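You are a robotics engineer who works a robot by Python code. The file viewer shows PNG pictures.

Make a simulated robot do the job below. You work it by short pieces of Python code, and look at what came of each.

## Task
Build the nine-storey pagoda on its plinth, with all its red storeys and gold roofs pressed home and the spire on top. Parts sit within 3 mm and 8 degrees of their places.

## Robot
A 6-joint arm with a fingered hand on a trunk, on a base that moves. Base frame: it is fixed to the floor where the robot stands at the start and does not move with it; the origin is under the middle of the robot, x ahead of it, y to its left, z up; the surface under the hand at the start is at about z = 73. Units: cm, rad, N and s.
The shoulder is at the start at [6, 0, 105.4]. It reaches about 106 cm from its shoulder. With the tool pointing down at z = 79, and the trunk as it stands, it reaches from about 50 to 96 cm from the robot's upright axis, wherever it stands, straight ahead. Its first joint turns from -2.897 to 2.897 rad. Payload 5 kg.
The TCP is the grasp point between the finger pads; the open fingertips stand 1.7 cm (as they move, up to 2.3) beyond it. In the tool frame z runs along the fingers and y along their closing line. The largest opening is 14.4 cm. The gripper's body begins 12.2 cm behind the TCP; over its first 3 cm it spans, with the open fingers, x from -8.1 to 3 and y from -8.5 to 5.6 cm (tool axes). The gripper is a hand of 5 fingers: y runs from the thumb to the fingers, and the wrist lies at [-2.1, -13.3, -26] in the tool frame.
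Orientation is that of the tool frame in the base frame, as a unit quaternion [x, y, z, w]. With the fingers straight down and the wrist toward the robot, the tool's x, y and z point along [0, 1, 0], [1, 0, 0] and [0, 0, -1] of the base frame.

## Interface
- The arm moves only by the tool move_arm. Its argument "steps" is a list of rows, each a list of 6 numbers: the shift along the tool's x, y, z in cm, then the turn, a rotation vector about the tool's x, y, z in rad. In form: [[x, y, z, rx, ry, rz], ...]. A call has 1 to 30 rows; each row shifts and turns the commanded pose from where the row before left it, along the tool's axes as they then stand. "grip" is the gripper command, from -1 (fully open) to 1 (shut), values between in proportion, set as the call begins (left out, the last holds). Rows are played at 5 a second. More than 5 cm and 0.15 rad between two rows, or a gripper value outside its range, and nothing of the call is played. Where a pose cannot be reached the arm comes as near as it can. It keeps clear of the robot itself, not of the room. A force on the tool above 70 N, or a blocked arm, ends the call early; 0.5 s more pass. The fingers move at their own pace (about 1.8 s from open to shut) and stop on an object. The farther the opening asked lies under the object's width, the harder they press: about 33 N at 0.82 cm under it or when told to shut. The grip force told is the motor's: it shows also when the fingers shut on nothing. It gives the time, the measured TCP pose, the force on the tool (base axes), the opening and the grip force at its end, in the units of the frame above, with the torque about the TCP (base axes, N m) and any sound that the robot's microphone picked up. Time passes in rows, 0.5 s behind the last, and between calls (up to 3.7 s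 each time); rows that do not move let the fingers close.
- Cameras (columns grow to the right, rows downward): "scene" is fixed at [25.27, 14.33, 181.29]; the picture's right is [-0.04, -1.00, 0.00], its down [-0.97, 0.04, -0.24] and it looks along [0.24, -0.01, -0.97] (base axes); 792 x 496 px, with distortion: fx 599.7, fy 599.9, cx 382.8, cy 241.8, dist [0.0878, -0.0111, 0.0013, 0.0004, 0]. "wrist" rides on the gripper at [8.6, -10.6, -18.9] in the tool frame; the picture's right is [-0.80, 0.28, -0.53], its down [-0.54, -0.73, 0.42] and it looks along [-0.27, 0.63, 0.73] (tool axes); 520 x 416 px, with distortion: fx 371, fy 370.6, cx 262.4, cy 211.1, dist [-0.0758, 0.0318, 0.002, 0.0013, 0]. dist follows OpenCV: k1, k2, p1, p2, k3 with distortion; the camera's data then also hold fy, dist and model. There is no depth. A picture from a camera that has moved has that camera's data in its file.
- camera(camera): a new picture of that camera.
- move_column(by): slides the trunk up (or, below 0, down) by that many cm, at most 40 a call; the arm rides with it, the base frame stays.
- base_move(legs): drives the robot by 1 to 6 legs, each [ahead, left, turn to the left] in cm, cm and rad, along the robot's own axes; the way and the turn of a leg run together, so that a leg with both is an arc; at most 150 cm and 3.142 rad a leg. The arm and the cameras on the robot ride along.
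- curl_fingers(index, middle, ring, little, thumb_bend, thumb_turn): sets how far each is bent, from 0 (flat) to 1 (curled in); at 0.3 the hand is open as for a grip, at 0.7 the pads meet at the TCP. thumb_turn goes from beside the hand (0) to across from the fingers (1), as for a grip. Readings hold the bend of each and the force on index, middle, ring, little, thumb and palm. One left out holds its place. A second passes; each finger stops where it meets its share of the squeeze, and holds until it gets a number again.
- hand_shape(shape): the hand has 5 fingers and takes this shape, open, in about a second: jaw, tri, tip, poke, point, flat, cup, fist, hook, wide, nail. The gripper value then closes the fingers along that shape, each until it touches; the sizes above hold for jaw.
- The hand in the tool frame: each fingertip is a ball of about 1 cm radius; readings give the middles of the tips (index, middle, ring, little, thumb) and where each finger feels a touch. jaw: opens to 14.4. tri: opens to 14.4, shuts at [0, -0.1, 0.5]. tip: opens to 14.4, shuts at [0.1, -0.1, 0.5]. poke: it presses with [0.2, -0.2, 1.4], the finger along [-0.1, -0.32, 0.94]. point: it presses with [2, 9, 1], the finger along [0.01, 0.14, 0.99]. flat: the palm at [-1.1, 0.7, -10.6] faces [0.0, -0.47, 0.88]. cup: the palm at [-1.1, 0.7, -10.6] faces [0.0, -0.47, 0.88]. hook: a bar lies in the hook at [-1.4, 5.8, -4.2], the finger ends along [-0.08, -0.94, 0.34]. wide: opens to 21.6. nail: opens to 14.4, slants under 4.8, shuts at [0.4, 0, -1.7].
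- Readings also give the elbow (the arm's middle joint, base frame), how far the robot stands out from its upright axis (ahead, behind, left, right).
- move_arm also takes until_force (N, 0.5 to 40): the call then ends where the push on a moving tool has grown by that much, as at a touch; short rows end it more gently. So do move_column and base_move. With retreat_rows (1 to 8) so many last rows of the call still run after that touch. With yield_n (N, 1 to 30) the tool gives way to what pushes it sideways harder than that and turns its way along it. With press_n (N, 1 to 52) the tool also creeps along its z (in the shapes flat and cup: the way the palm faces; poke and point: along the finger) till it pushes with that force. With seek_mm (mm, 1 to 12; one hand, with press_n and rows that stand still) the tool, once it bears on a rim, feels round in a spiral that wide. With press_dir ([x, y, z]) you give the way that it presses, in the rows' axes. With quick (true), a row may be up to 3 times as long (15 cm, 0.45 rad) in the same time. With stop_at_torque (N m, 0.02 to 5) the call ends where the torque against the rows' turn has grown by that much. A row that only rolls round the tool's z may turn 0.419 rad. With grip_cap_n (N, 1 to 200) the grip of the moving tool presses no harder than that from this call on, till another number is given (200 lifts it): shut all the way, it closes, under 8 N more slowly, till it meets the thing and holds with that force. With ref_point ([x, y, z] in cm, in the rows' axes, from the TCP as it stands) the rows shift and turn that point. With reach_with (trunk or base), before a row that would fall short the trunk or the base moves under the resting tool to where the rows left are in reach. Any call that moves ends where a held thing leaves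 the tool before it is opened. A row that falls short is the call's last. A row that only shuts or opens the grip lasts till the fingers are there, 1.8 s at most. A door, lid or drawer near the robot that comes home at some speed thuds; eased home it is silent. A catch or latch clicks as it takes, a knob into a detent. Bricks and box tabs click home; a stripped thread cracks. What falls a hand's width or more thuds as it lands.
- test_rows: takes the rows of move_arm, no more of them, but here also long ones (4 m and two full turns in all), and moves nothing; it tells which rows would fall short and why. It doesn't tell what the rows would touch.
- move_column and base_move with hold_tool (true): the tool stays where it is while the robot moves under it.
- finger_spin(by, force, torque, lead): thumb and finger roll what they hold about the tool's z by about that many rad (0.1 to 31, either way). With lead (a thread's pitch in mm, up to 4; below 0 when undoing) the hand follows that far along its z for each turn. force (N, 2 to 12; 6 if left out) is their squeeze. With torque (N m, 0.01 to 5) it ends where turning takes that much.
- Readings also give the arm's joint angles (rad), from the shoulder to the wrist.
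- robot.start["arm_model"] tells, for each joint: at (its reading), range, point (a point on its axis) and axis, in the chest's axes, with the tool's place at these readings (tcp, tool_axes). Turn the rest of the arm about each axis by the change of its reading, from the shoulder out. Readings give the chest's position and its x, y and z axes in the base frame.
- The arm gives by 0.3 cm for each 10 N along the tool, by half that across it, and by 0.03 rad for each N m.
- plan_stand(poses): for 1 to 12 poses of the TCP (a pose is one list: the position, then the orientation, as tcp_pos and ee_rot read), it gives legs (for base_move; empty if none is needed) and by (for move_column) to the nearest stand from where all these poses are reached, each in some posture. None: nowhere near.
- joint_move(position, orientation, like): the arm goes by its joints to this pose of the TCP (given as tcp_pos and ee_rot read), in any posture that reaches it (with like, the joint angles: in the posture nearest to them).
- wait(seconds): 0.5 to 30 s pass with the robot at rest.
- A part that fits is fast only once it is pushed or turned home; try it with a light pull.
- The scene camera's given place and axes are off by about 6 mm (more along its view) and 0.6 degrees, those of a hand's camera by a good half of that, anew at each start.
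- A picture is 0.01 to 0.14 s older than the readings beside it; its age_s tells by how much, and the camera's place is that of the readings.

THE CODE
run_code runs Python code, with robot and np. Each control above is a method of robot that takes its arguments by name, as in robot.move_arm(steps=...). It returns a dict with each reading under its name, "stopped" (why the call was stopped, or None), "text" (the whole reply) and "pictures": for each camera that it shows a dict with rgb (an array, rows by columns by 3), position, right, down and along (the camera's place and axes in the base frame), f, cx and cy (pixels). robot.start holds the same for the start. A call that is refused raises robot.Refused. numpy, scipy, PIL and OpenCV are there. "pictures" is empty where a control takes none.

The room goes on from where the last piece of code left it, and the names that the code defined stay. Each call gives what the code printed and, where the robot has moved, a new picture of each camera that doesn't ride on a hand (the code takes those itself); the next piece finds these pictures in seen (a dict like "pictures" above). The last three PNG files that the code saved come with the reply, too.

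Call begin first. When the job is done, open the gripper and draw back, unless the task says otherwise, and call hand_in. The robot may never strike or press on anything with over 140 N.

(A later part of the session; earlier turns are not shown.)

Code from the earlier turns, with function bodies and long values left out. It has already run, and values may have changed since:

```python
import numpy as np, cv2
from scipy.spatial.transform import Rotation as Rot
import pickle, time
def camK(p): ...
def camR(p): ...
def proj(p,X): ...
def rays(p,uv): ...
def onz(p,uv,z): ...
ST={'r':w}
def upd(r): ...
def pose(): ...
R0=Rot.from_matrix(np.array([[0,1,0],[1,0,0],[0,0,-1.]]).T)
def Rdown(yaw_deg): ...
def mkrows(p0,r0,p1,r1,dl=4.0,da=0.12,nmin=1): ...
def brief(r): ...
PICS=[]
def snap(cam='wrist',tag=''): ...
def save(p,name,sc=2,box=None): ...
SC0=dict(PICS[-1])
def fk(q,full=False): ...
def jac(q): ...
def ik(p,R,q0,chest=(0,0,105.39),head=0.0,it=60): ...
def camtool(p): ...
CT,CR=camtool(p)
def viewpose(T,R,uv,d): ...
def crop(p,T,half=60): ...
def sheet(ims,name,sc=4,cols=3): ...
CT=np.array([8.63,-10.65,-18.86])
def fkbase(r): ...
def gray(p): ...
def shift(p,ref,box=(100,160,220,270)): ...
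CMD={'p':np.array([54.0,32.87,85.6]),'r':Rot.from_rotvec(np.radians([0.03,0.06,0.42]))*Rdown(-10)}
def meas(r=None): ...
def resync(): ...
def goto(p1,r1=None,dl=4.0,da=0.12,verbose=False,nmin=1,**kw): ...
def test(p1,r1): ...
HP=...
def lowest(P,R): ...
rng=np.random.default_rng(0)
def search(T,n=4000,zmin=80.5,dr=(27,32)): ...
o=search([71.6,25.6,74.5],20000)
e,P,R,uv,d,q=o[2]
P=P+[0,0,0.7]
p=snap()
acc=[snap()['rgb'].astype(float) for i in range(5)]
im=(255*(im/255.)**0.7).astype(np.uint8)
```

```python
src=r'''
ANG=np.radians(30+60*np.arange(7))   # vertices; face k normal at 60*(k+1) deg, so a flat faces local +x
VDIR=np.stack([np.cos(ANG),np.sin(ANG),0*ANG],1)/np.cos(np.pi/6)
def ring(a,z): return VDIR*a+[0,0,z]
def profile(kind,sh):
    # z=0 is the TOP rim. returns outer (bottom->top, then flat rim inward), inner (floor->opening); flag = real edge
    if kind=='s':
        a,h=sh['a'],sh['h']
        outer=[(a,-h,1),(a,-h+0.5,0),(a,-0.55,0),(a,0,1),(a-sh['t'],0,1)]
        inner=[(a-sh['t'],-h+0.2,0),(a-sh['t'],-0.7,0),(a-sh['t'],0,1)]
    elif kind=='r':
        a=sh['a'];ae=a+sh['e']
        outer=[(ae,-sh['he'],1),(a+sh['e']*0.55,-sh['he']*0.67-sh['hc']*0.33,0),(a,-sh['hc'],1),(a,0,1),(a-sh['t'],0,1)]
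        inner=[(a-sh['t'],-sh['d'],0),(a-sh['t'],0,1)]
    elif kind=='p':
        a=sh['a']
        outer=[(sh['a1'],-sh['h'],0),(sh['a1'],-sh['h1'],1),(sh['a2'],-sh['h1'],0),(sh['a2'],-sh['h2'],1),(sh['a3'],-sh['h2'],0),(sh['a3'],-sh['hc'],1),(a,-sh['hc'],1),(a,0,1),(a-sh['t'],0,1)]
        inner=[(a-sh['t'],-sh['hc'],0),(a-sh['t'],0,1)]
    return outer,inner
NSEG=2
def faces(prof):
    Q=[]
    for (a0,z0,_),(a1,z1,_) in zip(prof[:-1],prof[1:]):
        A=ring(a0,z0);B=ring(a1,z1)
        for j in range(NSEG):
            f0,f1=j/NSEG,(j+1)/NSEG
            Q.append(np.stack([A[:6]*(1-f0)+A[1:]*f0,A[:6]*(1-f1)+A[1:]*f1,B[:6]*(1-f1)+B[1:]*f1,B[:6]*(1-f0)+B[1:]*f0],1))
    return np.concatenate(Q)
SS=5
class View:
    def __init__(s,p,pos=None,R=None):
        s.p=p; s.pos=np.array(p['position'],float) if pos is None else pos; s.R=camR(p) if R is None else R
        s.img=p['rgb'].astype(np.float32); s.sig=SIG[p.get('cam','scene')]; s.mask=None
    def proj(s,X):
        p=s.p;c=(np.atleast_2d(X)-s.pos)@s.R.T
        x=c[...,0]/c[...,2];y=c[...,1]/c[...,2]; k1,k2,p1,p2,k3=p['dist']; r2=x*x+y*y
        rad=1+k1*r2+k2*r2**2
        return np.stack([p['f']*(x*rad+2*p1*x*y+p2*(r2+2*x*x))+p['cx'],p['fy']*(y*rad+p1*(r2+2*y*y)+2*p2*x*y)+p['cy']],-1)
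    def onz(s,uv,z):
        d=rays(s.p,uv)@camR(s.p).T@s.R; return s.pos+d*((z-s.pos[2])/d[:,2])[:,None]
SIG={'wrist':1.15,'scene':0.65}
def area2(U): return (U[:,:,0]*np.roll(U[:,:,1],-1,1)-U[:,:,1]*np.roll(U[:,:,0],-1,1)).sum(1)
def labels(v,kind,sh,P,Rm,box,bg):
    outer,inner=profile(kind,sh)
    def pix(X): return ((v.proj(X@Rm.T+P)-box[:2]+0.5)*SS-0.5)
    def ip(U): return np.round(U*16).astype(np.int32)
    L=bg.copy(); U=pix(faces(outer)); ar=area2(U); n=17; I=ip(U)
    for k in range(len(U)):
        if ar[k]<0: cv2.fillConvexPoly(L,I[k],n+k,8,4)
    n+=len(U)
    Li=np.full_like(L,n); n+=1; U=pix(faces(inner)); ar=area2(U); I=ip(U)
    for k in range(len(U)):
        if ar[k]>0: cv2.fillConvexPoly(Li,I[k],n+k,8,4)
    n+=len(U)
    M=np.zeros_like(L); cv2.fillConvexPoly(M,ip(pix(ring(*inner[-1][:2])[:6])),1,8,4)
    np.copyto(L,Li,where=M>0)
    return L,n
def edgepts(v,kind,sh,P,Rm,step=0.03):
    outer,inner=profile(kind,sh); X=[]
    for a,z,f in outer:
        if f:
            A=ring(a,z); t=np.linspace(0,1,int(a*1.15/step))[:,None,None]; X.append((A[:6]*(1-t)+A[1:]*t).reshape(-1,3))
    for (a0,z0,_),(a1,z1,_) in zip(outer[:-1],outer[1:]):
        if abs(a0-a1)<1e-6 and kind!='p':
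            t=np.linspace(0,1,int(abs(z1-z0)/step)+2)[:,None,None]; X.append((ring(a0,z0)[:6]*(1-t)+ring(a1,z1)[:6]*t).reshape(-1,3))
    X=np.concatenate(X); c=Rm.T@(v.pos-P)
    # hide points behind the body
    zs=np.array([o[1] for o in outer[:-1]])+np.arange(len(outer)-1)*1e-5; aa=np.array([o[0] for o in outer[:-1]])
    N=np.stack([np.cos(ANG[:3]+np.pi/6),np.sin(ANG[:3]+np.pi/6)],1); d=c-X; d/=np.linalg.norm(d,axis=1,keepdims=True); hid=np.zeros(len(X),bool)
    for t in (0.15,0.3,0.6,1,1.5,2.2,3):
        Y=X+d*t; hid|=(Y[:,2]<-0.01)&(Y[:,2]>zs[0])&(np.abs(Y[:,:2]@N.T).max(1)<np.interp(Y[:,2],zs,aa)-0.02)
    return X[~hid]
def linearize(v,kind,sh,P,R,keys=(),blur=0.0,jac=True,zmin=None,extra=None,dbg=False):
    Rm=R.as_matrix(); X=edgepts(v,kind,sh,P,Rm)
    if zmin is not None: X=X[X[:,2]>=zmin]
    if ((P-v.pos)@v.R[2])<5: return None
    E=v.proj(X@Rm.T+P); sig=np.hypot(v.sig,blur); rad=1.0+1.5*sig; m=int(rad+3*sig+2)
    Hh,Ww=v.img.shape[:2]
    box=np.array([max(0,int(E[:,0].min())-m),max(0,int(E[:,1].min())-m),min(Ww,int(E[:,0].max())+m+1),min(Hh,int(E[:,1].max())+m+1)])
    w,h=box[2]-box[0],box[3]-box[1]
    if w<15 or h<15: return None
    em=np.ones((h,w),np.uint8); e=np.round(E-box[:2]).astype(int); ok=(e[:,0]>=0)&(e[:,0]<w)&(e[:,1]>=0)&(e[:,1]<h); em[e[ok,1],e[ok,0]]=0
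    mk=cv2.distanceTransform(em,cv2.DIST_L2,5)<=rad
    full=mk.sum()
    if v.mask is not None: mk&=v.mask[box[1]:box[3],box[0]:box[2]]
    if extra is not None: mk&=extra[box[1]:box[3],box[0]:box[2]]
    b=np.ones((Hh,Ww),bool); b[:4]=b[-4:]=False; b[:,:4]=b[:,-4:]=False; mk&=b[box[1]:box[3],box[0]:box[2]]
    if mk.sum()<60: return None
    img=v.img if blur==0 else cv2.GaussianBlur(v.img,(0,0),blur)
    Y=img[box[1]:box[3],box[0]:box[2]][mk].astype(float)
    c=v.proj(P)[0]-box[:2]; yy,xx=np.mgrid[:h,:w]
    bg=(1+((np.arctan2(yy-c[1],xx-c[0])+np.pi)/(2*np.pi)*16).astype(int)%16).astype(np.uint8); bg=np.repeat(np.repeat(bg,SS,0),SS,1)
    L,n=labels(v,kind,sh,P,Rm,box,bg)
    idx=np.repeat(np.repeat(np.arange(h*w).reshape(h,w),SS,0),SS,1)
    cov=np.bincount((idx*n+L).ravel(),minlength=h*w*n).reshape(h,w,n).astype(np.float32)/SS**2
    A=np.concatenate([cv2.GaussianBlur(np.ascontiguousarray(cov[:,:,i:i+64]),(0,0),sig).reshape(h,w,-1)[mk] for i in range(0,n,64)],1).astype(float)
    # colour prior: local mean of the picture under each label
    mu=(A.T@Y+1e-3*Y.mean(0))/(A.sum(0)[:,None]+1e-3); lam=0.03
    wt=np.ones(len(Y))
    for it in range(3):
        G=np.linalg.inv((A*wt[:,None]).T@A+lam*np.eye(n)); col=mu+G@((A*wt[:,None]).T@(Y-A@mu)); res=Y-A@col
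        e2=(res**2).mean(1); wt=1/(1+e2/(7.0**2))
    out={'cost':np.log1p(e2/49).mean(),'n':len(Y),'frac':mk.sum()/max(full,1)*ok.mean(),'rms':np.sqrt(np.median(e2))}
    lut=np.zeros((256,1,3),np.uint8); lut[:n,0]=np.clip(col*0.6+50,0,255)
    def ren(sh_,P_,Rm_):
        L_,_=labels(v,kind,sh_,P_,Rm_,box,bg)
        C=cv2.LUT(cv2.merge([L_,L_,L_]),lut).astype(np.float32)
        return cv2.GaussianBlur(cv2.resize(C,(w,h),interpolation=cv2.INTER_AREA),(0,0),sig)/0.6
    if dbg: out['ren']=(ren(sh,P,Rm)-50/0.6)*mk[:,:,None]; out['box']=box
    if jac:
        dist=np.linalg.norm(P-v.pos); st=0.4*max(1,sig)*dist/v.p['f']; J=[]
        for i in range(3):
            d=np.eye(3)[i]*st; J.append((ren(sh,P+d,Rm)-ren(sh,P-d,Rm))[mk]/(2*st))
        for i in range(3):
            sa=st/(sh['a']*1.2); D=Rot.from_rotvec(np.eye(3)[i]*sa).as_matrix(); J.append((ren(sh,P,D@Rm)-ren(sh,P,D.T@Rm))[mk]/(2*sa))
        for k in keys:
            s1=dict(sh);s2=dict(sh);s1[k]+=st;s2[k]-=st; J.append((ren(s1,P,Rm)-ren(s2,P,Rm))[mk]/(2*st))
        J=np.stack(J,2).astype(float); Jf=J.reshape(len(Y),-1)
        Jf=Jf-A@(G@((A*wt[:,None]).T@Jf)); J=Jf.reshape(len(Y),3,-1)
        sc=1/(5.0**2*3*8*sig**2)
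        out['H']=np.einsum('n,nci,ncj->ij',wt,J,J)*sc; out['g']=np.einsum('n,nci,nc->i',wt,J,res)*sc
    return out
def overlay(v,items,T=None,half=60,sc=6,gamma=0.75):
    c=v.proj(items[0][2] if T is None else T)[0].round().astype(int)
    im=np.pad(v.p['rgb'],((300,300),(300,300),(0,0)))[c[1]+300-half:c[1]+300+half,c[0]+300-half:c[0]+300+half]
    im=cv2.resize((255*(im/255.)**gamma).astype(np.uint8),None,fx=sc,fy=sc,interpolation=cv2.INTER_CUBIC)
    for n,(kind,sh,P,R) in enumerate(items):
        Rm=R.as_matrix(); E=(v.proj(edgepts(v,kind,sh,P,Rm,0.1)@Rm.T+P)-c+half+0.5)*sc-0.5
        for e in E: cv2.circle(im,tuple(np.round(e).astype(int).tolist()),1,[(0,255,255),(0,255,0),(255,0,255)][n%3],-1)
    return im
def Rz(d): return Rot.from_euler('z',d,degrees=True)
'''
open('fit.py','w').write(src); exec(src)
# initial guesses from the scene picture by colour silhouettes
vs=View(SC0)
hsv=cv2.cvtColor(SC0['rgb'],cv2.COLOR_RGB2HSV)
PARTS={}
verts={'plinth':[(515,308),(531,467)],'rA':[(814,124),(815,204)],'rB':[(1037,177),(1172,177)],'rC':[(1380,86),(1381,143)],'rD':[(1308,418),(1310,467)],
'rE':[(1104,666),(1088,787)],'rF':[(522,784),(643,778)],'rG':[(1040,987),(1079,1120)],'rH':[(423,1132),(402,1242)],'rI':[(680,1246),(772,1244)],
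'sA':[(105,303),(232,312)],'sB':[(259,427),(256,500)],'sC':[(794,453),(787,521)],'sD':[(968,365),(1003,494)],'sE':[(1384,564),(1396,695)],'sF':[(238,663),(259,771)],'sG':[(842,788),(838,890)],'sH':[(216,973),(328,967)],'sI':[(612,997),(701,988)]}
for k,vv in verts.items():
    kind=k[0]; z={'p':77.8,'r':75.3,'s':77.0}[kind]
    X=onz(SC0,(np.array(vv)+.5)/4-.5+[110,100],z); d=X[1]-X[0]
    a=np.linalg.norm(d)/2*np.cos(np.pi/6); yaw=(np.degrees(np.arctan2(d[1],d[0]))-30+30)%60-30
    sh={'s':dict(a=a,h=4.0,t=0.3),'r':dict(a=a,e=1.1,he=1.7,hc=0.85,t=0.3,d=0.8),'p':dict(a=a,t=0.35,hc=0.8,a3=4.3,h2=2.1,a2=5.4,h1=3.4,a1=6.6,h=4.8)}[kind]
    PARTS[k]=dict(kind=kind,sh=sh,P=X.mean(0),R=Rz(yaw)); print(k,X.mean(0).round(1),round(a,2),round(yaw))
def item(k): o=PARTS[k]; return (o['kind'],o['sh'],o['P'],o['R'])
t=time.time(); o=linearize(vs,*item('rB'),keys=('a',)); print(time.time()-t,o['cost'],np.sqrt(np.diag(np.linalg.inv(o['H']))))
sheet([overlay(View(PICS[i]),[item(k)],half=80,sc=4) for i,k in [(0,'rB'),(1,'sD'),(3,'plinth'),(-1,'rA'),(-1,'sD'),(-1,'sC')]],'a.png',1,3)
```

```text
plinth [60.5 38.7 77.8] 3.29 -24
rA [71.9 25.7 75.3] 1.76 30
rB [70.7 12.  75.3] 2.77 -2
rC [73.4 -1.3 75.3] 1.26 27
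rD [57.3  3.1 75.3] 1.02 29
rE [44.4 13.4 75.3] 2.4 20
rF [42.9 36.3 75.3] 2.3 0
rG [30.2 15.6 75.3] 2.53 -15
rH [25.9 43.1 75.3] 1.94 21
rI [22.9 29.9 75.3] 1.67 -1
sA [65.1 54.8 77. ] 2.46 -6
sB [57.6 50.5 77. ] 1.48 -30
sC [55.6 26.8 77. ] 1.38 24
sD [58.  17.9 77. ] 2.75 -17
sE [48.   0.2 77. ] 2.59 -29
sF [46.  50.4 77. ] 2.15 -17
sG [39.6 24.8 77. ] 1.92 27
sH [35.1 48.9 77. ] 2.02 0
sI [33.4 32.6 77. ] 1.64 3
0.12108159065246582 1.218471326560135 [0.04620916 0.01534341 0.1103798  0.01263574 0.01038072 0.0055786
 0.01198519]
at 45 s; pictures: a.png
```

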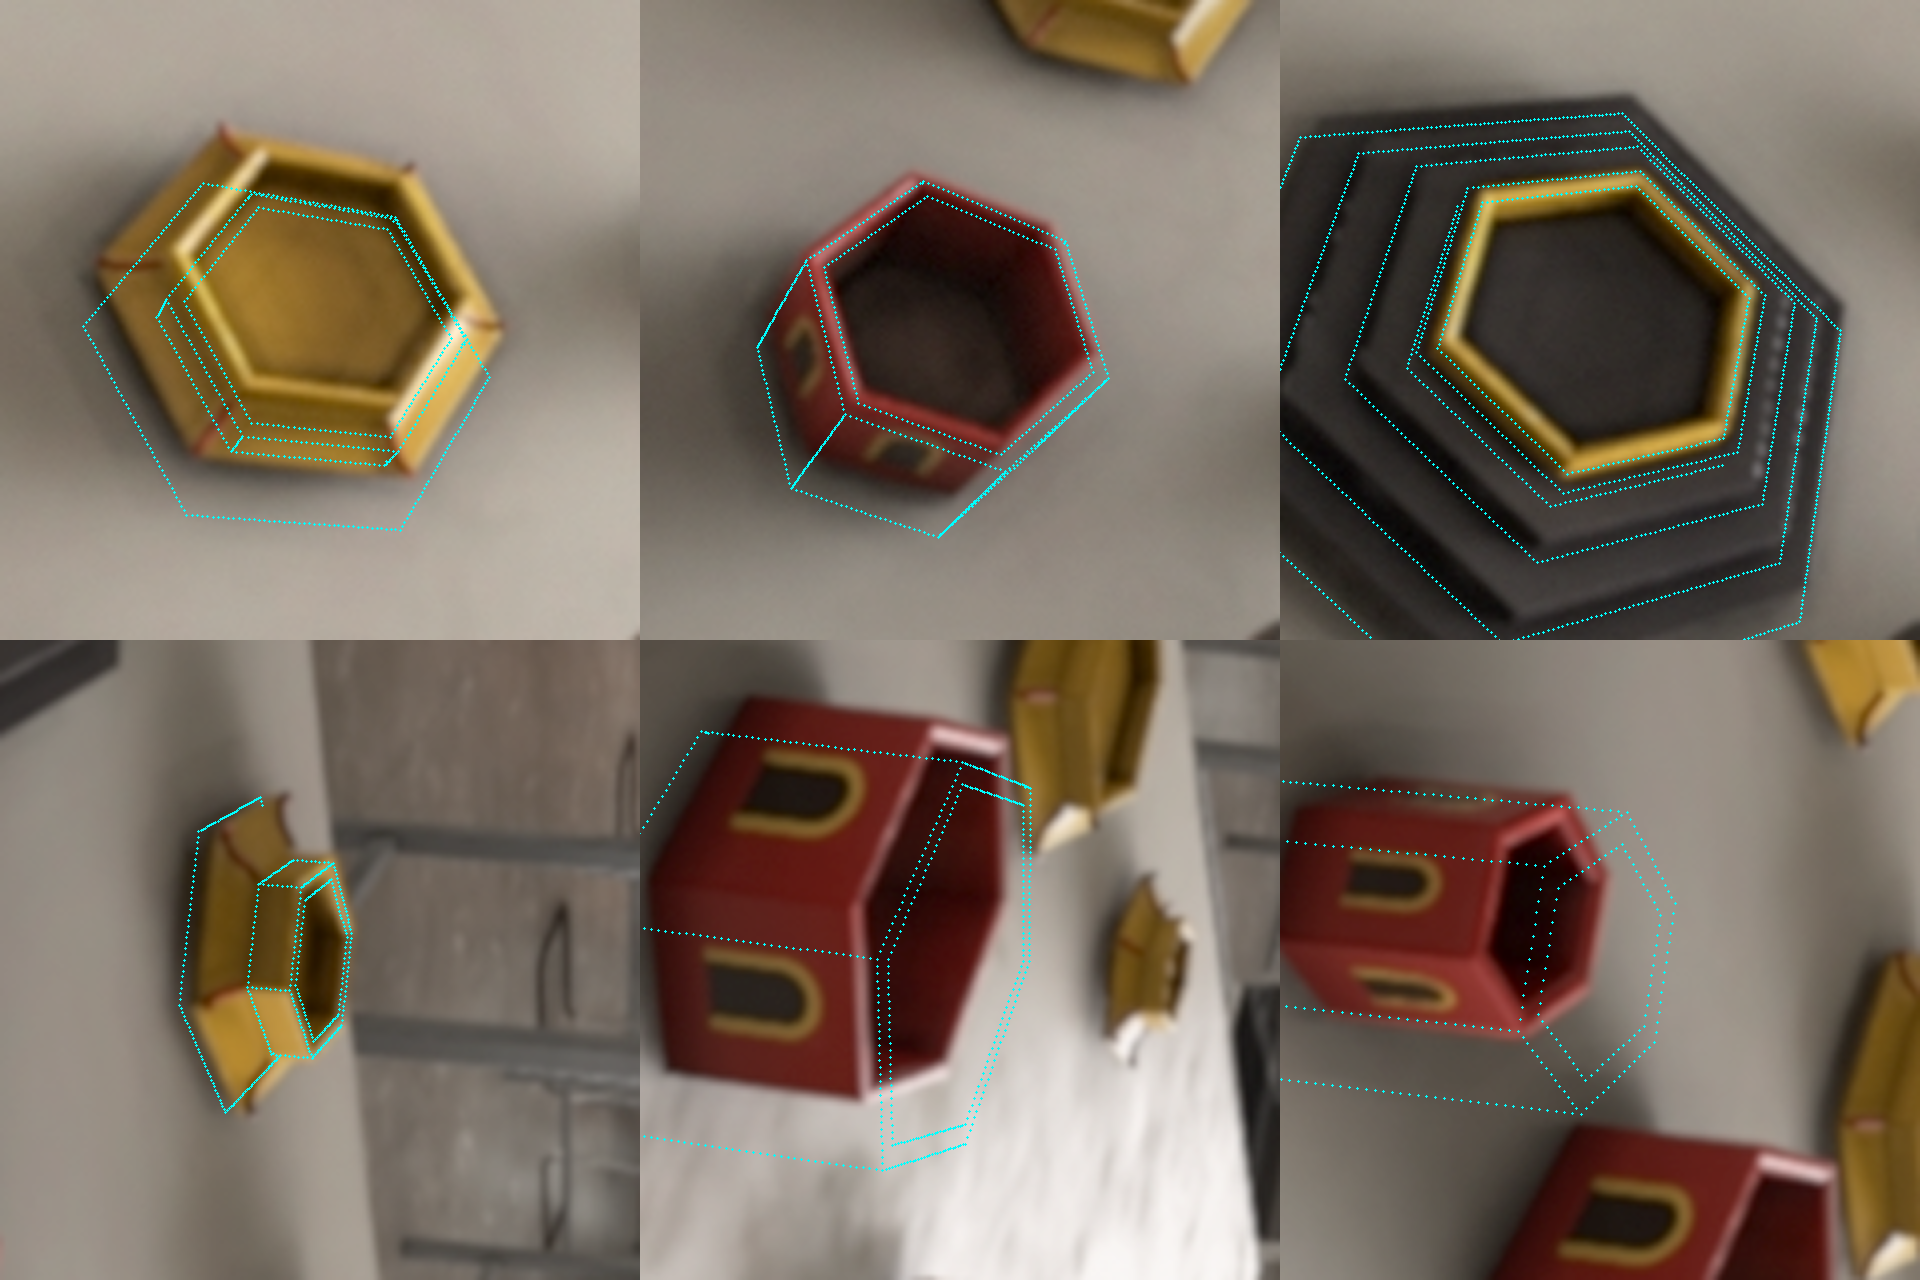

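```python
goto(CMD['p']+[0,0,14]); goto([56,28,98],Rdown(-20))
def view(P,yaw,pitch=0,roll=0,tag=''):
    R=Rdown(yaw)*Rot.from_rotvec(np.radians([-pitch,roll,0]))
    t=test(P,R)
    if not t.startswith('every row'): print('skip',P,yaw,t[:250]); return None
    goto(P,R); p=snap(tag=tag); p['cmd']=(CMD['p'].copy(),CMD['r']); return p
V=[]
for P,yaw in [([58,46,85],-15),([50,44,85],10),([40,42,85],10),([30,42,86],10),([28,40,92],-30),([40,34,86],-35),([42,22,86],-50),([46,10,85],-60),([52,-6,85],-40),([68,-4,84],-50),([68,18,84],-45),([62,30,88],-40)]:
    p=view(P,yaw)
    if p is not None: V.append(p); print(P,yaw,p['r']['joint angles'],p['r']['chest position'])
sheet([p['rgb'] for p in V],'a.png',1,4)
```

```text
[58, 46, 85] -15 [-0.89, 0.661, 0.0, 1.503, -1.084, 1.016, 1.395] [0.1, 0.18, 105.34]
[50, 44, 85] 10 [-0.904, 0.407, 0.0, 1.915, -1.121, 0.592, 1.37] [0.08, 0.17, 105.34]
[40, 42, 85] 10 [-1.059, 0.246, 0.0, 2.157, -1.248, 0.653, 1.613] [-0.06, 0.19, 105.31]
[30, 42, 86] 10 [-1.281, 0.138, 0.0, 2.272, -1.229, 0.799, 1.705] [-0.09, 0.19, 105.31]
[28, 40, 92] -30 [-1.363, 0.188, 0.0, 2.019, -1.072, 1.473, 1.775] [-0.1, 0.2, 105.31]
[40, 34, 86] -35 [-1.063, 0.276, 0.0, 2.075, -1.1, 1.203, 1.836] [-0.06, 0.18, 105.32]
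[42, 22, 86] -50 [-0.874, 0.157, 0.0, 2.244, -1.094, 1.203, 1.927] [-0.06, 0.15, 105.31]
[46, 10, 85] -60 [-0.578, 0.119, 0.0, 2.325, -1.138, 1.1, 1.93] [-0.06, -0.02, 105.24]
[52, -6, 85] -40 [-0.028, 0.047, 0.0, 2.417, -1.342, 0.515, 1.663] [0.13, 0.1, 105.4]
[68, -4, 84] -50 [-0.091, 0.464, 0.0, 1.857, -1.143, 0.756, 1.497] [0.17, 0.12, 105.3]
[68, 18, 84] -45 [-0.468, 0.585, 0.0, 1.662, -1.122, 1.023, 1.545] [0.15, 0.09, 105.33]
[62, 30, 88] -40 [-0.691, 0.541, 0.0, 1.62, -1.101, 1.189, 1.501] [0.14, 0.12, 105.33]
at 68 s; pictures: scene
```

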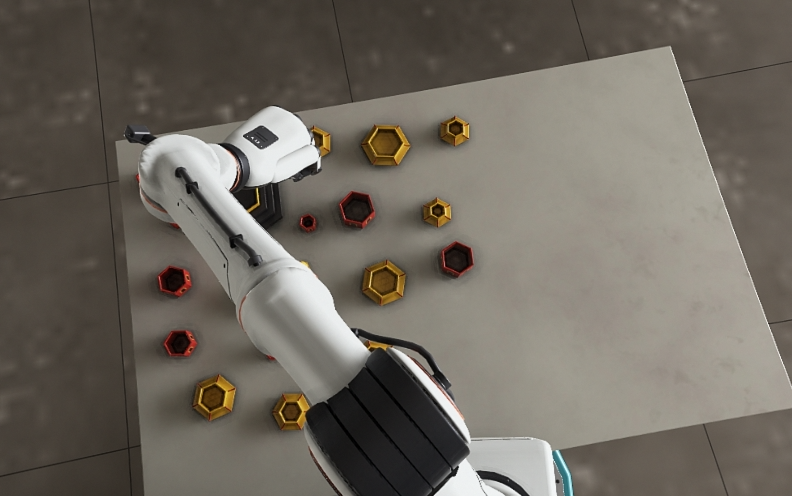

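```python
goto([58,20,103],Rdown(-10)); goto([58,20,103],Rdown(70))
for P,yaw in [([60,24,86],75),([58,42,86],85),([44,40,86],100),([42,26,86],95),([50,8,86],75),([64,2,85],55),([52,-4,86],55),([50,10,100],70)]:
    p=view(P,yaw)
    if p is not None: V.append(p); print(P,yaw,p['r']['joint angles'],p['r']['chest position'])
sheet([p['rgb'] for p in V],'a.png',0.75,5)
```

```text
[60, 24, 86] 75 [-0.197, 0.464, 0.0, 1.796, 0.648, 0.899, -1.963] [0.09, 0.1, 105.37]
[58, 42, 86] 85 [-0.496, 0.623, 0.0, 1.536, 0.56, 0.89, -1.747] [0.1, 0.2, 105.35]
[44, 40, 86] 100 [-0.569, 0.386, 0.0, 1.918, 0.674, 0.904, -2.068] [0.05, 0.19, 105.35]
[42, 26, 86] 95 [-0.312, 0.185, 0.0, 2.206, 0.67, 0.967, -2.279] [0.03, 0.06, 105.51]
[50, 8, 86] 75 [0.131, 0.223, 0.0, 2.159, 0.611, 1.037, -2.344] [0.08, 0.05, 105.42]
[64, 2, 85] 55 [0.197, 0.473, 0.0, 1.815, 0.651, 0.922, -2.025] [0.13, 0.02, 105.42]
[52, -4, 86] 55 [0.389, 0.225, 0.0, 2.155, 0.668, 0.976, -2.278] [0.08, 0.01, 105.42]
[50, 10, 100] 70 [0.079, -0.031, 0.0, 2.063, 0.391, 1.229, -1.998] [0.07, 0.05, 105.42]
at 83 s; pictures: scene, a.png
```

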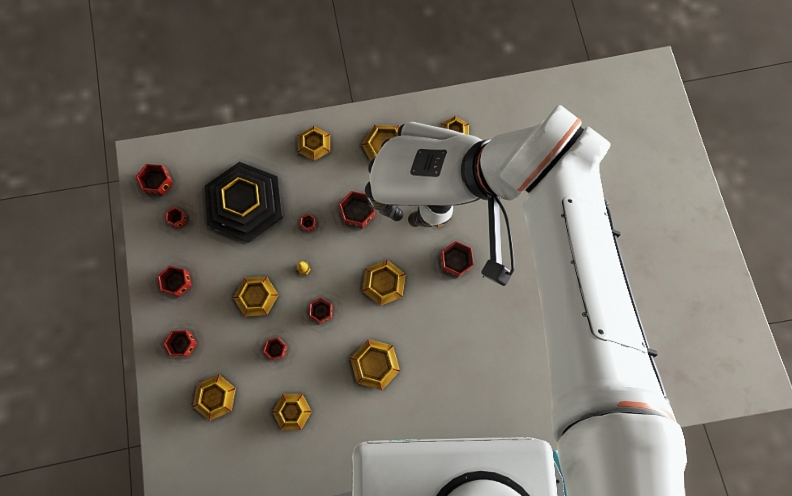

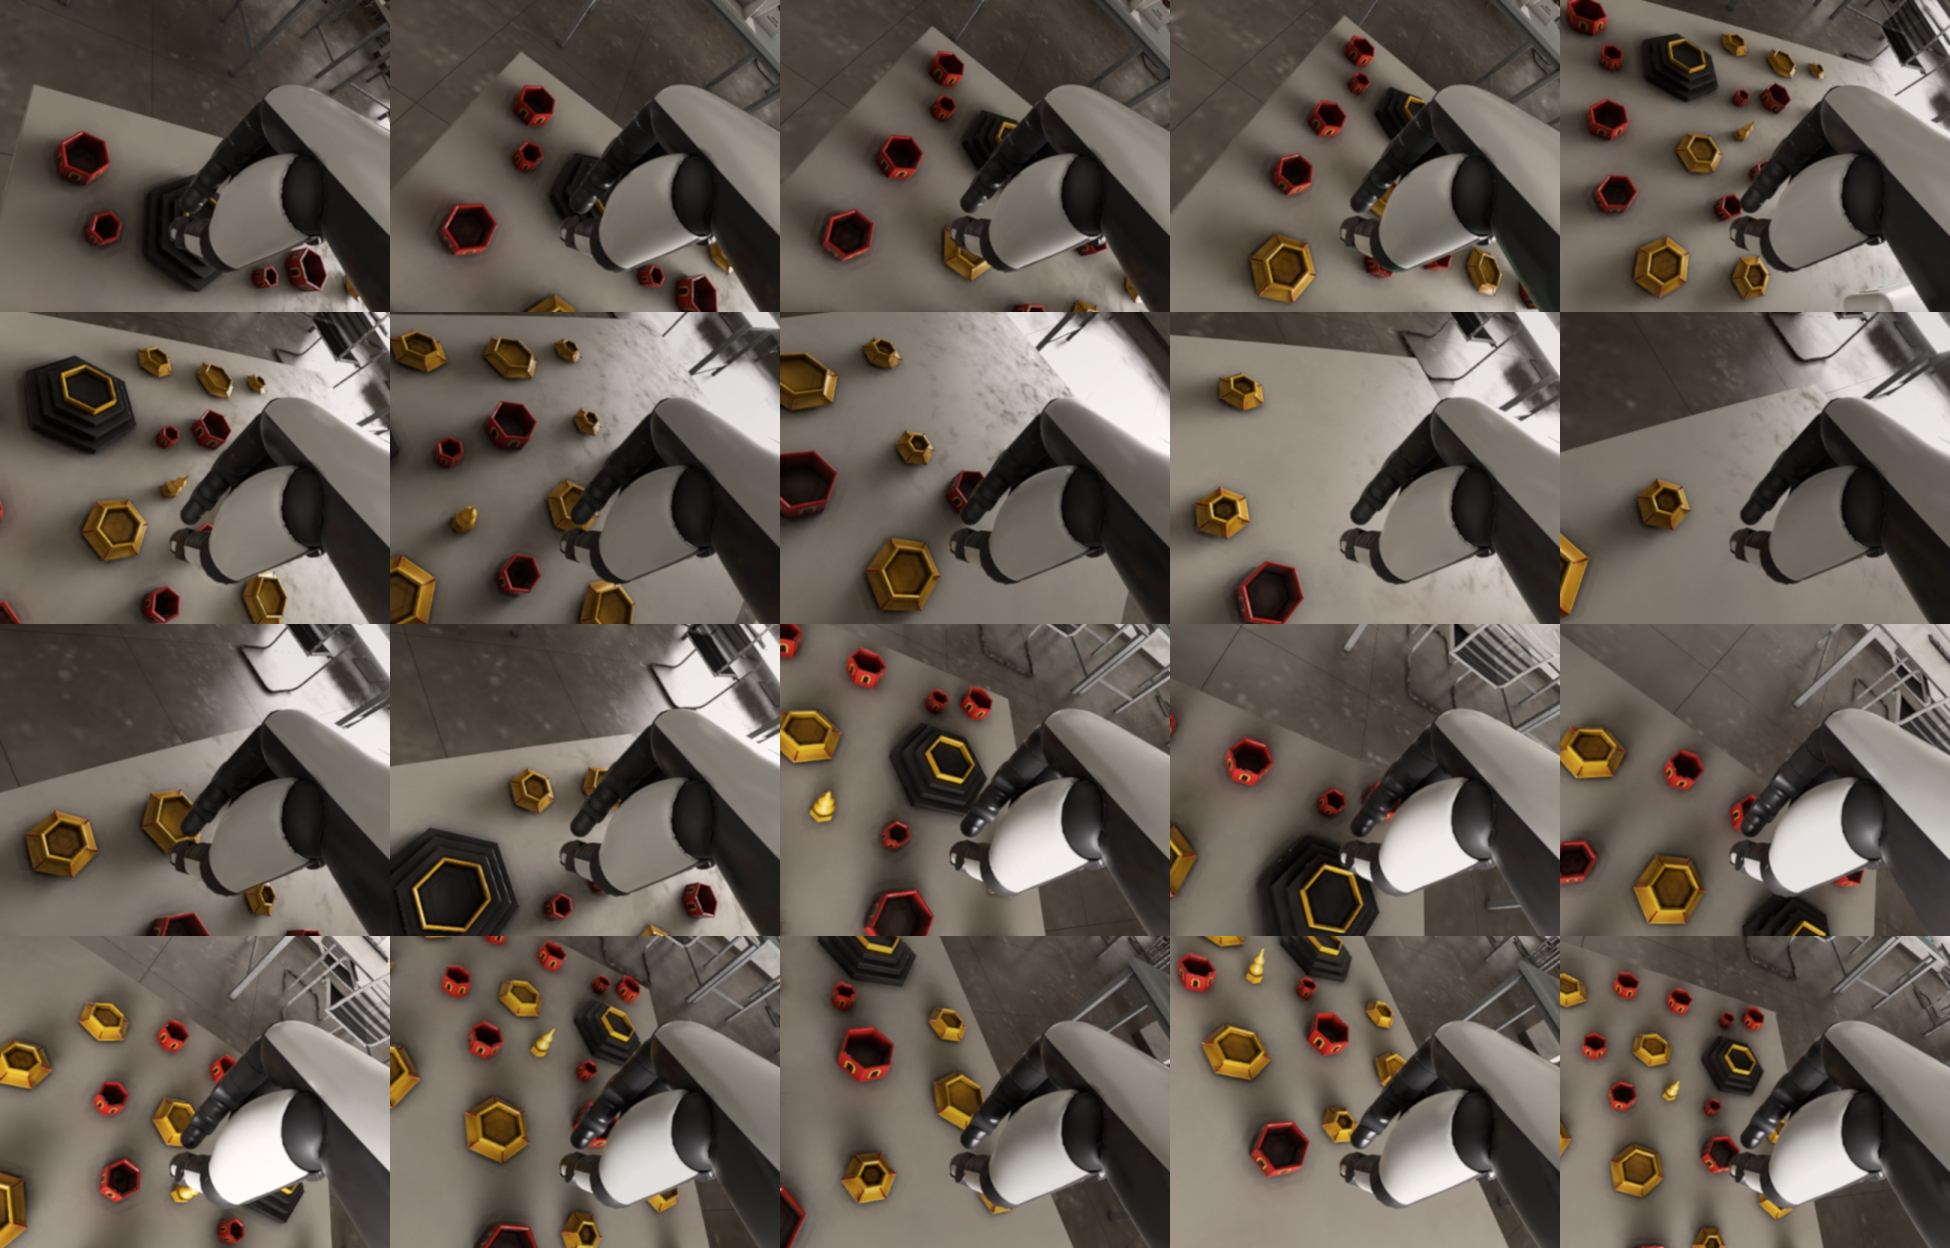

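```python
from scipy.optimize import least_squares
ALL=PICS[:4]+PICS[12:15]+V
D=[]
for p in ALL:
    r=p['r'];P1=np.array(r['tcp_pos']);R1=Rot.from_quat(r['ee_rot']);P2,R2=fkbase(r)
    ct,cr=camtool(p)
    D.append(np.r_[P2-P1,np.degrees((R2*R1.inv()).as_rotvec()),ct,np.degrees(Rot.from_matrix(cr@CR.T).as_rotvec())])
D=np.array(D);np.set_printoptions(suppress=True,linewidth=200);print(D.mean(0).round(3));print(D.std(0).round(3))
CT0=D[:,6:9].mean(0); CR0=Rot.from_matrix([camtool(p)[1] for p in ALL]).mean().as_matrix(); FKB=D[:,:3].mean(0)
def meas(r=None):
    r=r or ST['r']
    P1=np.array(r['tcp_pos']);R1=Rot.from_quat(r['ee_rot']);P2,R2=fkbase(r)
    return (P1+P2-FKB)/2, Rot.from_quat([R1.as_quat(),R2.as_quat()]).mean()
def toolpose(p):
    P,R=meas(p['r']); R3=Rot.from_matrix(camR(p).T@CR0)
    R=Rot.from_quat([R.as_quat(),R3.as_quat()]).mean(weights=[2,1])
    return (3*P+p['position']-R.apply(CT0))/4,R
HM=np.ones((416,520),np.uint8)
poly=np.array([(440,610),(470,520),(530,440),(630,310),(700,240),(770,215),(860,235),(1040,335),(1040,832),(950,832),(855,665),(780,665),(610,740),(520,695),(450,660)])//2
cv2.fillPoly(HM,[poly],0); HM=cv2.erode(HM,np.ones((7,7),np.uint8))>0
def colmask(p,kind):
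    hsv=cv2.cvtColor(cv2.GaussianBlur(p['rgb'],(0,0),0.7),cv2.COLOR_RGB2HSV);h=hsv[...,0];sat=hsv[...,1]
    if kind=='s': return ((h<8)|(h>170))&(sat>110)
    return (h>12)&(h<30)&(sat>130)
def hullpts(kind,sh,P,R):
    o,_=profile(kind,sh)
    if kind=='p': o=o[-3:]
    return np.concatenate([ring(a,z)[:6] for a,z,_ in o])@R.as_matrix().T+P
def cen(U):
    M=cv2.moments(cv2.convexHull(U.astype(np.float32)));return np.array([M['m10'],M['m01']])/M['m00'],M['m00']
for k,o in PARTS.items():
    if o['kind']=='s': o['sh']['h']=3.1
    if o['kind']=='r': o['sh']['he']=1.5;o['sh']['hc']=0.8
OBS=[]
for i,p in enumerate(ALL+[SC0]):
    v=View(p)
    for k,o in PARTS.items():
        if (o['P']-v.pos)@v.R[2]<10: continue
        U=v.proj(hullpts(*item(k))); Hh,Ww=p['rgb'].shape[:2]
        c0=(o['P']-v.pos)@v.R.T
        if np.abs(c0[:2]/c0[2]).max()>0.8: continue
        if U.min()<12 or U[:,0].max()>Ww-12 or U[:,1].max()>Hh-12: continue
        m=np.zeros((Hh,Ww),np.uint8); cv2.fillConvexPoly(m,cv2.convexHull(U.astype(np.int32)),1); m2=cv2.dilate(m,np.ones((15,15),np.uint8))>0
        if p is not SC0 and (m2&~HM).any(): continue
        n,lab=cv2.connectedComponents(colmask(p,o['kind']).astype(np.uint8)); ids=[j for j in np.unique(lab[m>0]) if j>0 and (m[lab==j].mean()>0.4)]
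        if not ids: continue
        yy,xx=np.nonzero(np.isin(lab,ids))
        if len(xx)<30: continue
        c,a=cen(np.c_[xx,yy]); c1,a1=cen(U)
        if 0.7<a/a1<1.35: OBS.append((i,k,c))
print(len(OBS))
KEYS=list(PARTS); TP=[toolpose(p) for p in ALL]
def mkview(p,mount,dt=np.zeros(6),tp=None):
    if p.get('cam')=='scene':
        return View(p,p['position']+dt[:3],camR(p)@Rot.from_rotvec(dt[3:]).as_matrix().T)
    P,R=tp or toolpose(p); P=P+dt[:3];R=Rot.from_rotvec(dt[3:])*R
    return View(p,P+R.apply(CT0+mount[:3]),CR0@Rot.from_rotvec(mount[3:]).as_matrix().T@R.as_matrix().T)
HPt={k:hullpts(*item(k)) for k in KEYS}
def f(x):
    vs_=[mkview(p,x[:6],tp=TP[i]) for i,p in enumerate(ALL)]+[mkview(SC0,None,x[6:12])]
    r=[cen(vs_[i].proj(HPt[k]+x[12+3*KEYS.index(k):15+3*KEYS.index(k)]))[0]-c for i,k,c in OBS]
    return np.r_[np.concatenate(r),x[:3]/0.3,x[3:6]/0.007,x[6:9]/0.6,x[9:12]/0.01]
sol=least_squares(f,np.zeros(12+3*len(KEYS))+1e-3,loss='soft_l1',diff_step=None,jac=lambda x:np.stack([(f(x+np.eye(len(x))[i]*(1e-3 if i in(3,4,5,9,10,11) else 0.03))-f(x))/(1e-3 if i in(3,4,5,9,10,11) else 0.03) for i in range(len(x))],1),max_nfev=6)
x=sol.x;print(x[:12].round(4),np.median(np.abs(sol.fun)))
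for j,k in enumerate(KEYS): print(k,(PARTS[k]['P']+x[12+3*j:15+3*j]).round(2),sum(o[1]==k for o in OBS))
```

```text
[ -0.042   0.015   0.059   0.003   0.006  -0.028   8.638 -10.659 -18.856   0.142   0.01   -0.072]
[0.071 0.072 0.095 0.07  0.079 0.077 0.073 0.083 0.065 0.067 0.061 0.072]
114
[ 0.0004 -0.0072 -0.0048 -0.0036  0.0047  0.0059  0.0011  0.001   0.0006 -0.001  -0.     -0.0001] 2.870729181542657
plinth [60.5  38.66 77.8 ] 6
rA [71.94 25.69 75.3 ] 11
rB [70.75 11.99 75.3 ] 9
rC [73.39 -1.26 75.3 ] 8
rD [57.27  3.1  75.3 ] 6
rE [44.4  13.43 75.3 ] 4
rF [42.87 36.28 75.3 ] 5
rG [30.19 15.58 75.3 ] 1
rH [25.91 43.09 75.3 ] 2
rI [22.92 29.91 75.3 ] 1
sA [65.13 54.81 77.  ] 8
sB [57.59 50.55 77.  ] 9
sC [55.58 26.79 77.  ] 9
sD [57.97 17.93 77.  ] 8
sE [47.96  0.22 77.  ] 2
sF [46.05 50.41 77.  ] 8
sG [39.59 24.77 77.  ] 6
sH [35.07 48.86 77.  ] 7
sI [33.36 32.64 77.  ] 4
at 83 s; pictures: none, as the robot has not moved
```

```python
x=np.zeros(12+3*len(KEYS))
for it in range(4):
    r0=f(x); J=np.stack([(f(x+np.eye(len(x))[i]*e)-r0)/e for i,e in [(i,(1e-3 if i in(3,4,5,9,10,11) else 0.03)) for i in range(len(x))]],1)
    wt=1/(1+(r0/(6 if it==0 else 2))**2); x-=np.linalg.solve((J.T*wt)@J+1e-2*np.eye(len(x)),(J.T*wt)@r0); print(np.median(np.abs(f(x))))
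print(x[:12].round(4))
for j,k in enumerate(KEYS):
    PARTS[k]['P']=PARTS[k]['P']+x[12+3*j:15+3*j]; print(k,PARTS[k]['P'].round(2))
MOUNT=x[:6].copy(); SCD=x[6:12].copy()
sheet([overlay(mkview(ALL[i],MOUNT),[item(k)],half=80,sc=4) for i,k in [(0,'rB'),(1,'sD'),(3,'plinth'),(6,'rA'),(6,'sD'),(6,'sC')]],'a.png',1,3)
```

```text
0.33636134140747487
0.22970692930424264
0.22149203144572027
0.2192321046133543
[ 0.1956 -0.655  -1.3217  0.0078 -0.0047  0.0022  0.1277 -0.0696 -0.1073 -0.0055 -0.0038  0.011 ]
plinth [61.14 38.7  76.97]
rA [72.55 25.72 74.95]
rB [71.98 11.96 74.83]
rC [74.63 -1.45 74.82]
rD [58.11  2.73 74.85]
rE [45.02 13.04 75.06]
rF [43.23 36.19 74.99]
rG [30.55 15.08 75.31]
rH [25.96 42.67 74.99]
rI [23.17 29.4  75.22]
sA [65.47 54.98 75.95]
sB [58.05 50.72 75.9 ]
sC [56.4  26.7  75.89]
sD [58.68 17.68 76.07]
sE [48.79 -0.26 76.02]
sF [46.25 50.4  75.9 ]
sG [40.17 24.41 75.91]
sH [35.22 48.75 75.85]
sI [33.75 32.37 75.82]
at 83 s; pictures: a.png
```

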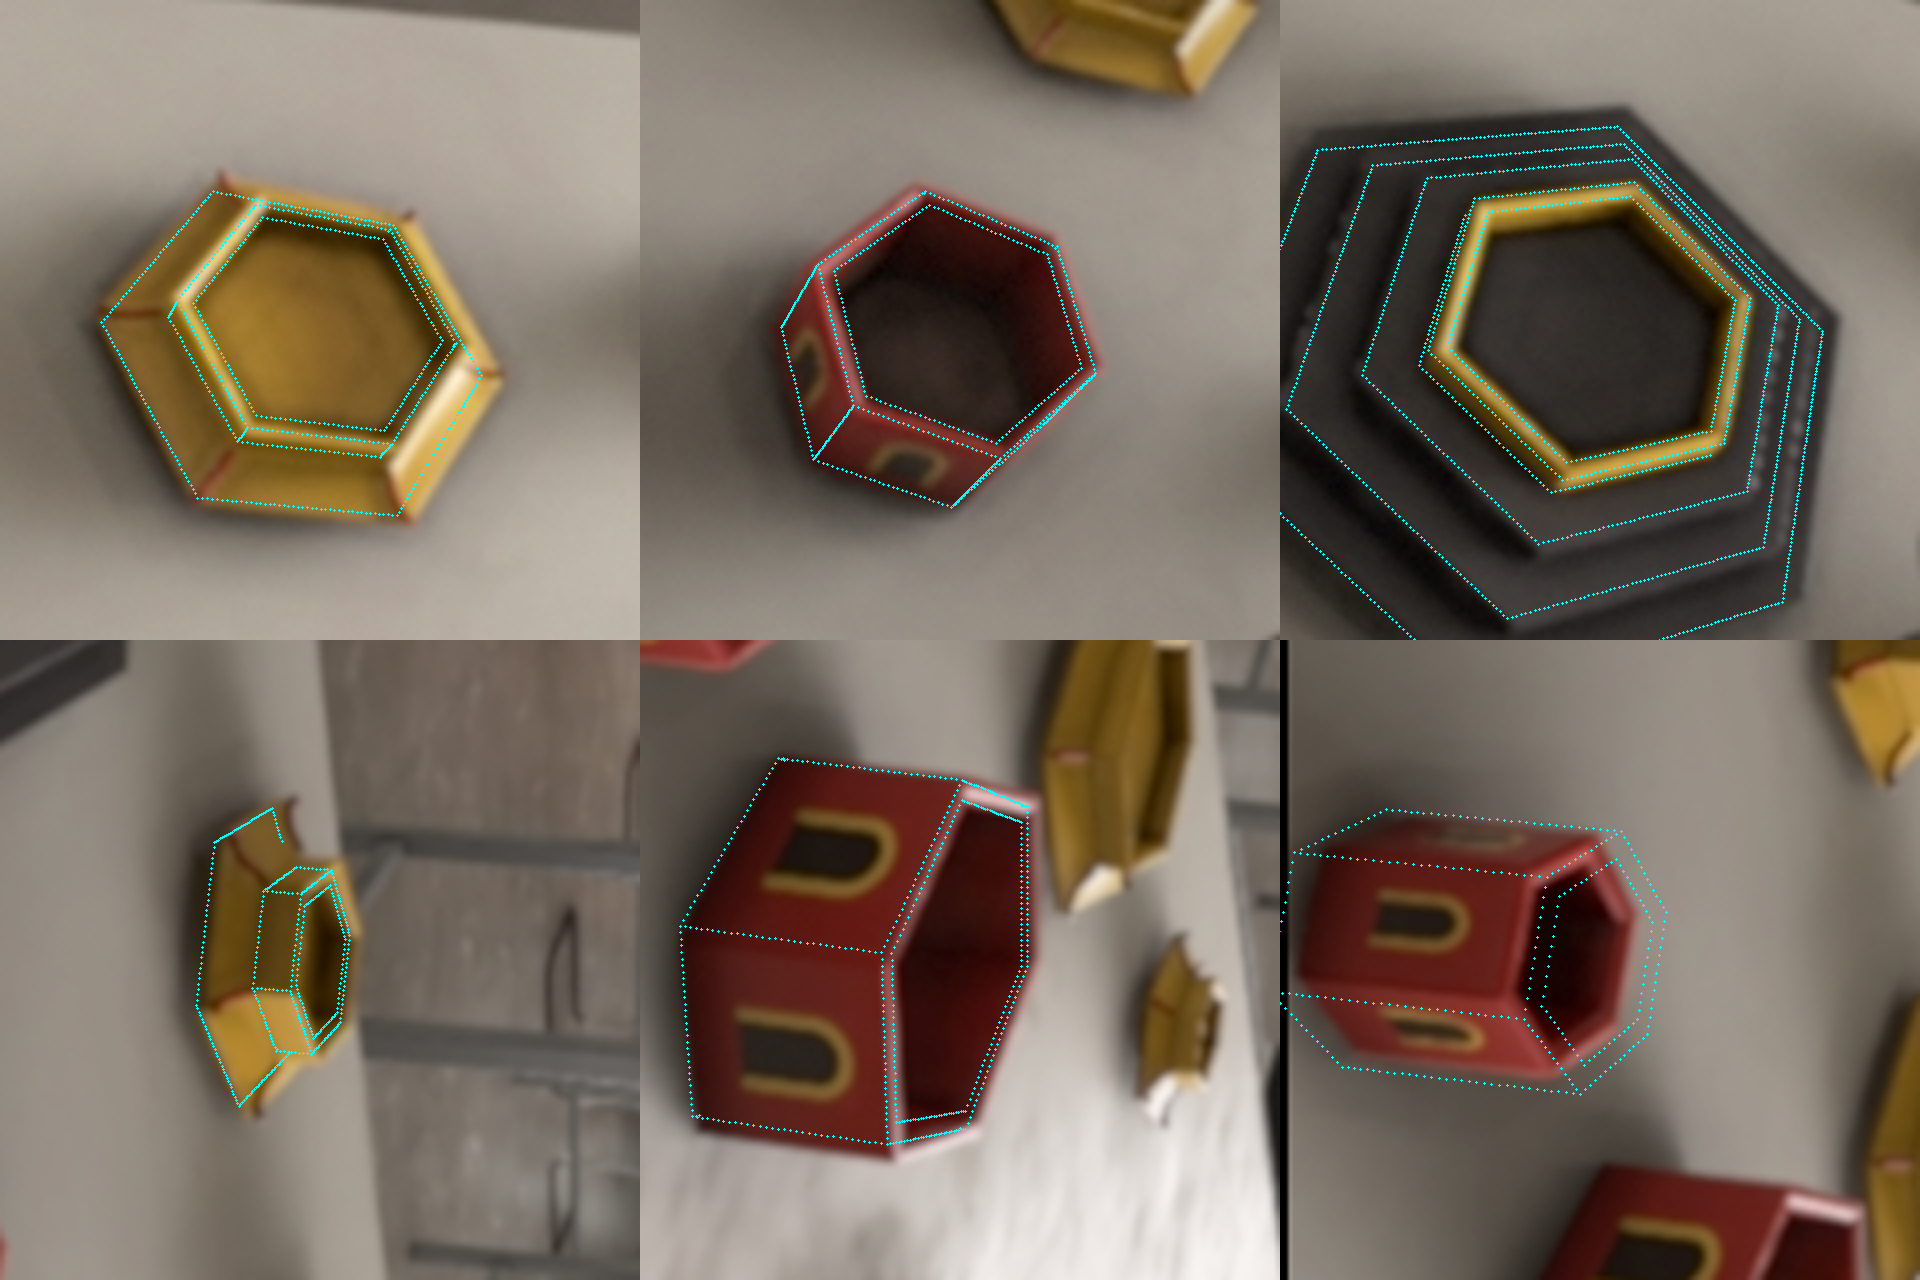

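```python
def skew(v): return np.array([[0,-v[2],v[1]],[v[2],0,-v[0]],[-v[1],v[0],0]])
SK={'s':('a','h','t'),'r':('a','e','he','hc','t'),'p':('a','t','hc','a3','h2','a2','h1','a1')}
PARTS['sC']['sh'].update(a=1.2,h=2.7); PARTS['sC']['P'][2]=75.7
VW=ALL+[SC0]; DT=np.zeros((len(VW),6)); DT[-1]=SCD; TPs=TP+[None]
def visible(v,k):
    o=PARTS[k]; c0=(o['P']-v.pos)@v.R.T
    if c0[2]<10 or np.abs(c0[:2]/c0[2]).max()>0.8: return False
    if v.p['cam']=='wrist' and np.linalg.norm(c0)>50: return False
    return True
def others(v,k):
    m=np.zeros(v.img.shape[:2],np.uint8); d0=np.linalg.norm(PARTS[k]['P']-v.pos)
    for j,o in PARTS.items():
        c0=(o['P']-v.pos)@v.R.T
        if j==k or c0[2]<8 or np.abs(c0[:2]/c0[2]).max()>1.1: continue
        X=np.concatenate([ring(a,z)[:6] for a,z,_ in profile(o['kind'],o['sh'])[0]])@o['R'].as_matrix().T+o['P']
        cv2.fillConvexPoly(m,cv2.convexHull(v.proj(X).astype(np.int32)),1)
    return cv2.dilate(m,np.ones((5,5),np.uint8))==0
def bundle(blur):
    global MOUNT,DT
    off={};n=6+6*len(VW)
    for k in KEYS: off[k]=n;n+=4+len(SK[PARTS[k]['kind']])
    H=np.zeros((n,n));g=np.zeros(n);cs=[]
    for i,p in enumerate(VW):
        v=mkview(p,MOUNT,DT[i],TPs[i]); sc=p['cam']=='scene'
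        if not sc: v.mask=HM; Pt,Rt=TPs[i]; Rt=Rt.as_matrix()
        for k in KEYS:
            if not visible(v,k): continue
            o=PARTS[k];keys=SK[o['kind']]
            L=linearize(v,*item(k),keys=keys,blur=blur*(0.5 if sc else 1),extra=others(v,k))
            if L is None or L['frac']<0.55: continue
            cs.append((i,k,L['cost'],L['rms']))
            B=np.zeros((6+len(keys),n)); j=off[k]
            B[0,j]=B[1,j+1]=B[2,j+2]=B[5,j+3]=1; B[6:,j+4:j+4+len(keys)]=np.eye(len(keys))
            c=v.pos if sc else Pt; j=6+6*i
            B[:3,j:j+3]=-np.eye(3); B[:3,j+3:j+6]=skew(o['P']-c); B[3:6,j+3:j+6]=-np.eye(3)
            if not sc:
                B[:3,:3]=-Rt; B[:3,3:6]=skew(o['P']-v.pos)@Rt; B[3:6,3:6]=-Rt
            H+=B.T@L['H']@B; g+=B.T@L['g']
    pr=np.full(n,4.0);x0=np.zeros(n)
    pr[:3]=1/0.8**2;pr[3:6]=1/0.01**2;x0[:6]=MOUNT
    for i in range(len(VW)):
        j=6+6*i;sc=VW[i]['cam']=='scene'
        pr[j:j+3]=1/(1.0 if sc else 0.045)**2;pr[j+3:j+6]=1/(0.015 if sc else 0.0009)**2;x0[j:j+6]=DT[i]
    C=np.linalg.inv(H+np.diag(pr));d=C@(g-pr*x0)
    MOUNT=MOUNT+d[:6];DT=DT+d[6:6+6*len(VW)].reshape(-1,6)
    for k in KEYS:
        o=PARTS[k];j=off[k];o['P']=o['P']+d[j:j+3];o['R']=Rot.from_rotvec([0,0,d[j+3]])*o['R']
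        for m,kk in enumerate(SK[o['kind']]): o['sh'][kk]+=np.clip(d[j+4+m],-0.25,0.25)
        o['sh']['t']=np.clip(o['sh']['t'],0.2,0.5)
    print('blur',blur,len(cs),np.mean([c[2] for c in cs]).round(3),MOUNT.round(4),'sd',np.sqrt(np.diag(C)[:6]).round(4))
    return cs
t=time.time(); cs=bundle(2.0); print(time.time()-t)
```

```text
blur 2.0 131 0.257 [ 0.2141 -0.6625 -1.2883  0.007  -0.0055  0.0021] sd [0.0394 0.0382 0.0483 0.0012 0.0011 0.0007]
23.568347930908203
at 83 s; pictures: none, as the robot has not moved
```

```python
for b in(2.0,1.2,0.6,0,0): cs=bundle(b)
def showparts():
    for k in sorted(KEYS,key=lambda k:(PARTS[k]['kind'],-PARTS[k]['sh']['a'])):
        o=PARTS[k];print(k,o['P'].round(2),round(o['R'].as_euler('zyx',degrees=True)[0],1),{a:round(float(b),2) for a,b in o['sh'].items()},sum(c[1]==k for c in cs),np.mean([c[2] for c in cs if c[1]==k]).round(2))
showparts(); print(DT[:-1].std(0).round(4),DT[-1].round(4))
sheet([overlay(mkview(ALL[i],MOUNT,DT[i]),[item(k)],half=80,sc=4) for i,k in [(0,'rB'),(1,'sD'),(3,'plinth'),(6,'rA'),(6,'sD'),(6,'sC')]],'a.png',1,3)
```

```text
blur 2.0 131 0.225 [ 0.2157 -0.6769 -1.2614  0.0063 -0.0055  0.0022] sd [0.0396 0.0382 0.0479 0.0012 0.0011 0.0007]
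blur 1.2 131 0.325 [ 0.2342 -0.6926 -1.2456  0.006  -0.0061  0.002 ] sd [0.0252 0.0246 0.0364 0.0007 0.0007 0.0005]
blur 0.6 131 0.427 [ 0.2447 -0.7138 -1.2202  0.0055 -0.0067  0.0017] sd [0.0192 0.0191 0.0323 0.0005 0.0005 0.0005]
blur 0 131 0.446 [ 0.2514 -0.7257 -1.2006  0.0052 -0.007   0.0015] sd [0.0175 0.0175 0.0311 0.0004 0.0004 0.0005]
blur 0 131 0.433 [ 0.2483 -0.7332 -1.1843  0.005  -0.0069  0.0015] sd [0.0174 0.0174 0.0311 0.0004 0.0004 0.0005]
plinth [61.11 38.68 76.99] -23.3 {'a': 3.2, 't': 0.26, 'hc': 0.81, 'a3': 4.67, 'h2': 2.1, 'a2': 5.7, 'h1': 2.62, 'a1': 6.71, 'h': 4.8} 7 0.38
rB [71.87 11.93 75.02] -3.1 {'a': 2.88, 'e': 1.21, 'he': 1.34, 'hc': 0.6, 't': 0.25, 'd': 0.8} 10 0.56
rG [30.58 14.98 75.09] -15.4 {'a': 2.64, 'e': 1.23, 'he': 1.5, 'hc': 0.21, 't': 0.2, 'd': 0.8} 2 0.73
rE [45.03 13.01 75.11] 20.7 {'a': 2.39, 'e': 1.32, 'he': 1.48, 'hc': 0.48, 't': 0.23, 'd': 0.8} 6 0.58
rF [43.22 36.09 74.96] 1.9 {'a': 2.3, 'e': 1.21, 'he': 1.39, 'hc': 0.79, 't': 0.2, 'd': 0.8} 8 0.47
rH [25.99 42.58 75.03] 21.4 {'a': 2.01, 'e': 1.3, 'he': 1.54, 'hc': 0.67, 't': 0.25, 'd': 0.8} 5 0.62
rA [72.56 25.69 74.99] 30.5 {'a': 1.86, 'e': 1.24, 'he': 1.34, 'hc': 0.44, 't': 0.2, 'd': 0.8} 10 0.5
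rI [23.15 29.33 74.99] -0.9 {'a': 1.64, 'e': 1.26, 'he': 1.44, 'hc': 0.2, 't': 0.2, 'd': 0.8} 3 0.63
rC [74.47 -1.51 75.04] 26.7 {'a': 1.45, 'e': 1.22, 'he': 1.36, 'hc': 0.18, 't': 0.2, 'd': 0.8} 5 0.55
rD [58.11  2.59 74.94] 29.4 {'a': 1.2, 'e': 1.11, 'he': 1.73, 'hc': 0.3, 't': 0.2, 'd': 0.8} 9 0.66
sD [58.7  17.58 76.14] -14.4 {'a': 2.82, 'h': 3.24, 't': 0.21} 13 0.38
sE [48.85 -0.33 76.02] -26.8 {'a': 2.62, 'h': 3.34, 't': 0.22} 3 0.45
sA [65.43 54.99 76.05] -5.3 {'a': 2.45, 'h': 3.07, 't': 0.22} 4 0.34
sF [46.27 50.31 75.81] -16.8 {'a': 2.26, 'h': 2.9, 't': 0.26} 7 0.35
sH [35.21 48.68 75.92] -0.9 {'a': 2.07, 'h': 3.0, 't': 0.21} 6 0.32
sG [40.17 24.37 75.87] 26.7 {'a': 1.87, 'h': 2.96, 't': 0.22} 7 0.33
sI [33.73 32.28 75.8 ] 12.7 {'a': 1.65, 'h': 2.88, 't': 0.21} 6 0.31
sB [58.07 50.7  75.51] -31.9 {'a': 1.51, 'h': 2.49, 't': 0.32} 6 0.22
sC [56.41 26.66 75.53] 20.3 {'a': 1.26, 'h': 2.52, 't': 0.23} 14 0.26
[0.0277 0.0449 0.0452 0.0005 0.0008 0.0007] [-0.3055  0.0784 -0.1492 -0.0073 -0.0078  0.012 ]
at 83 s; pictures: a.png
```

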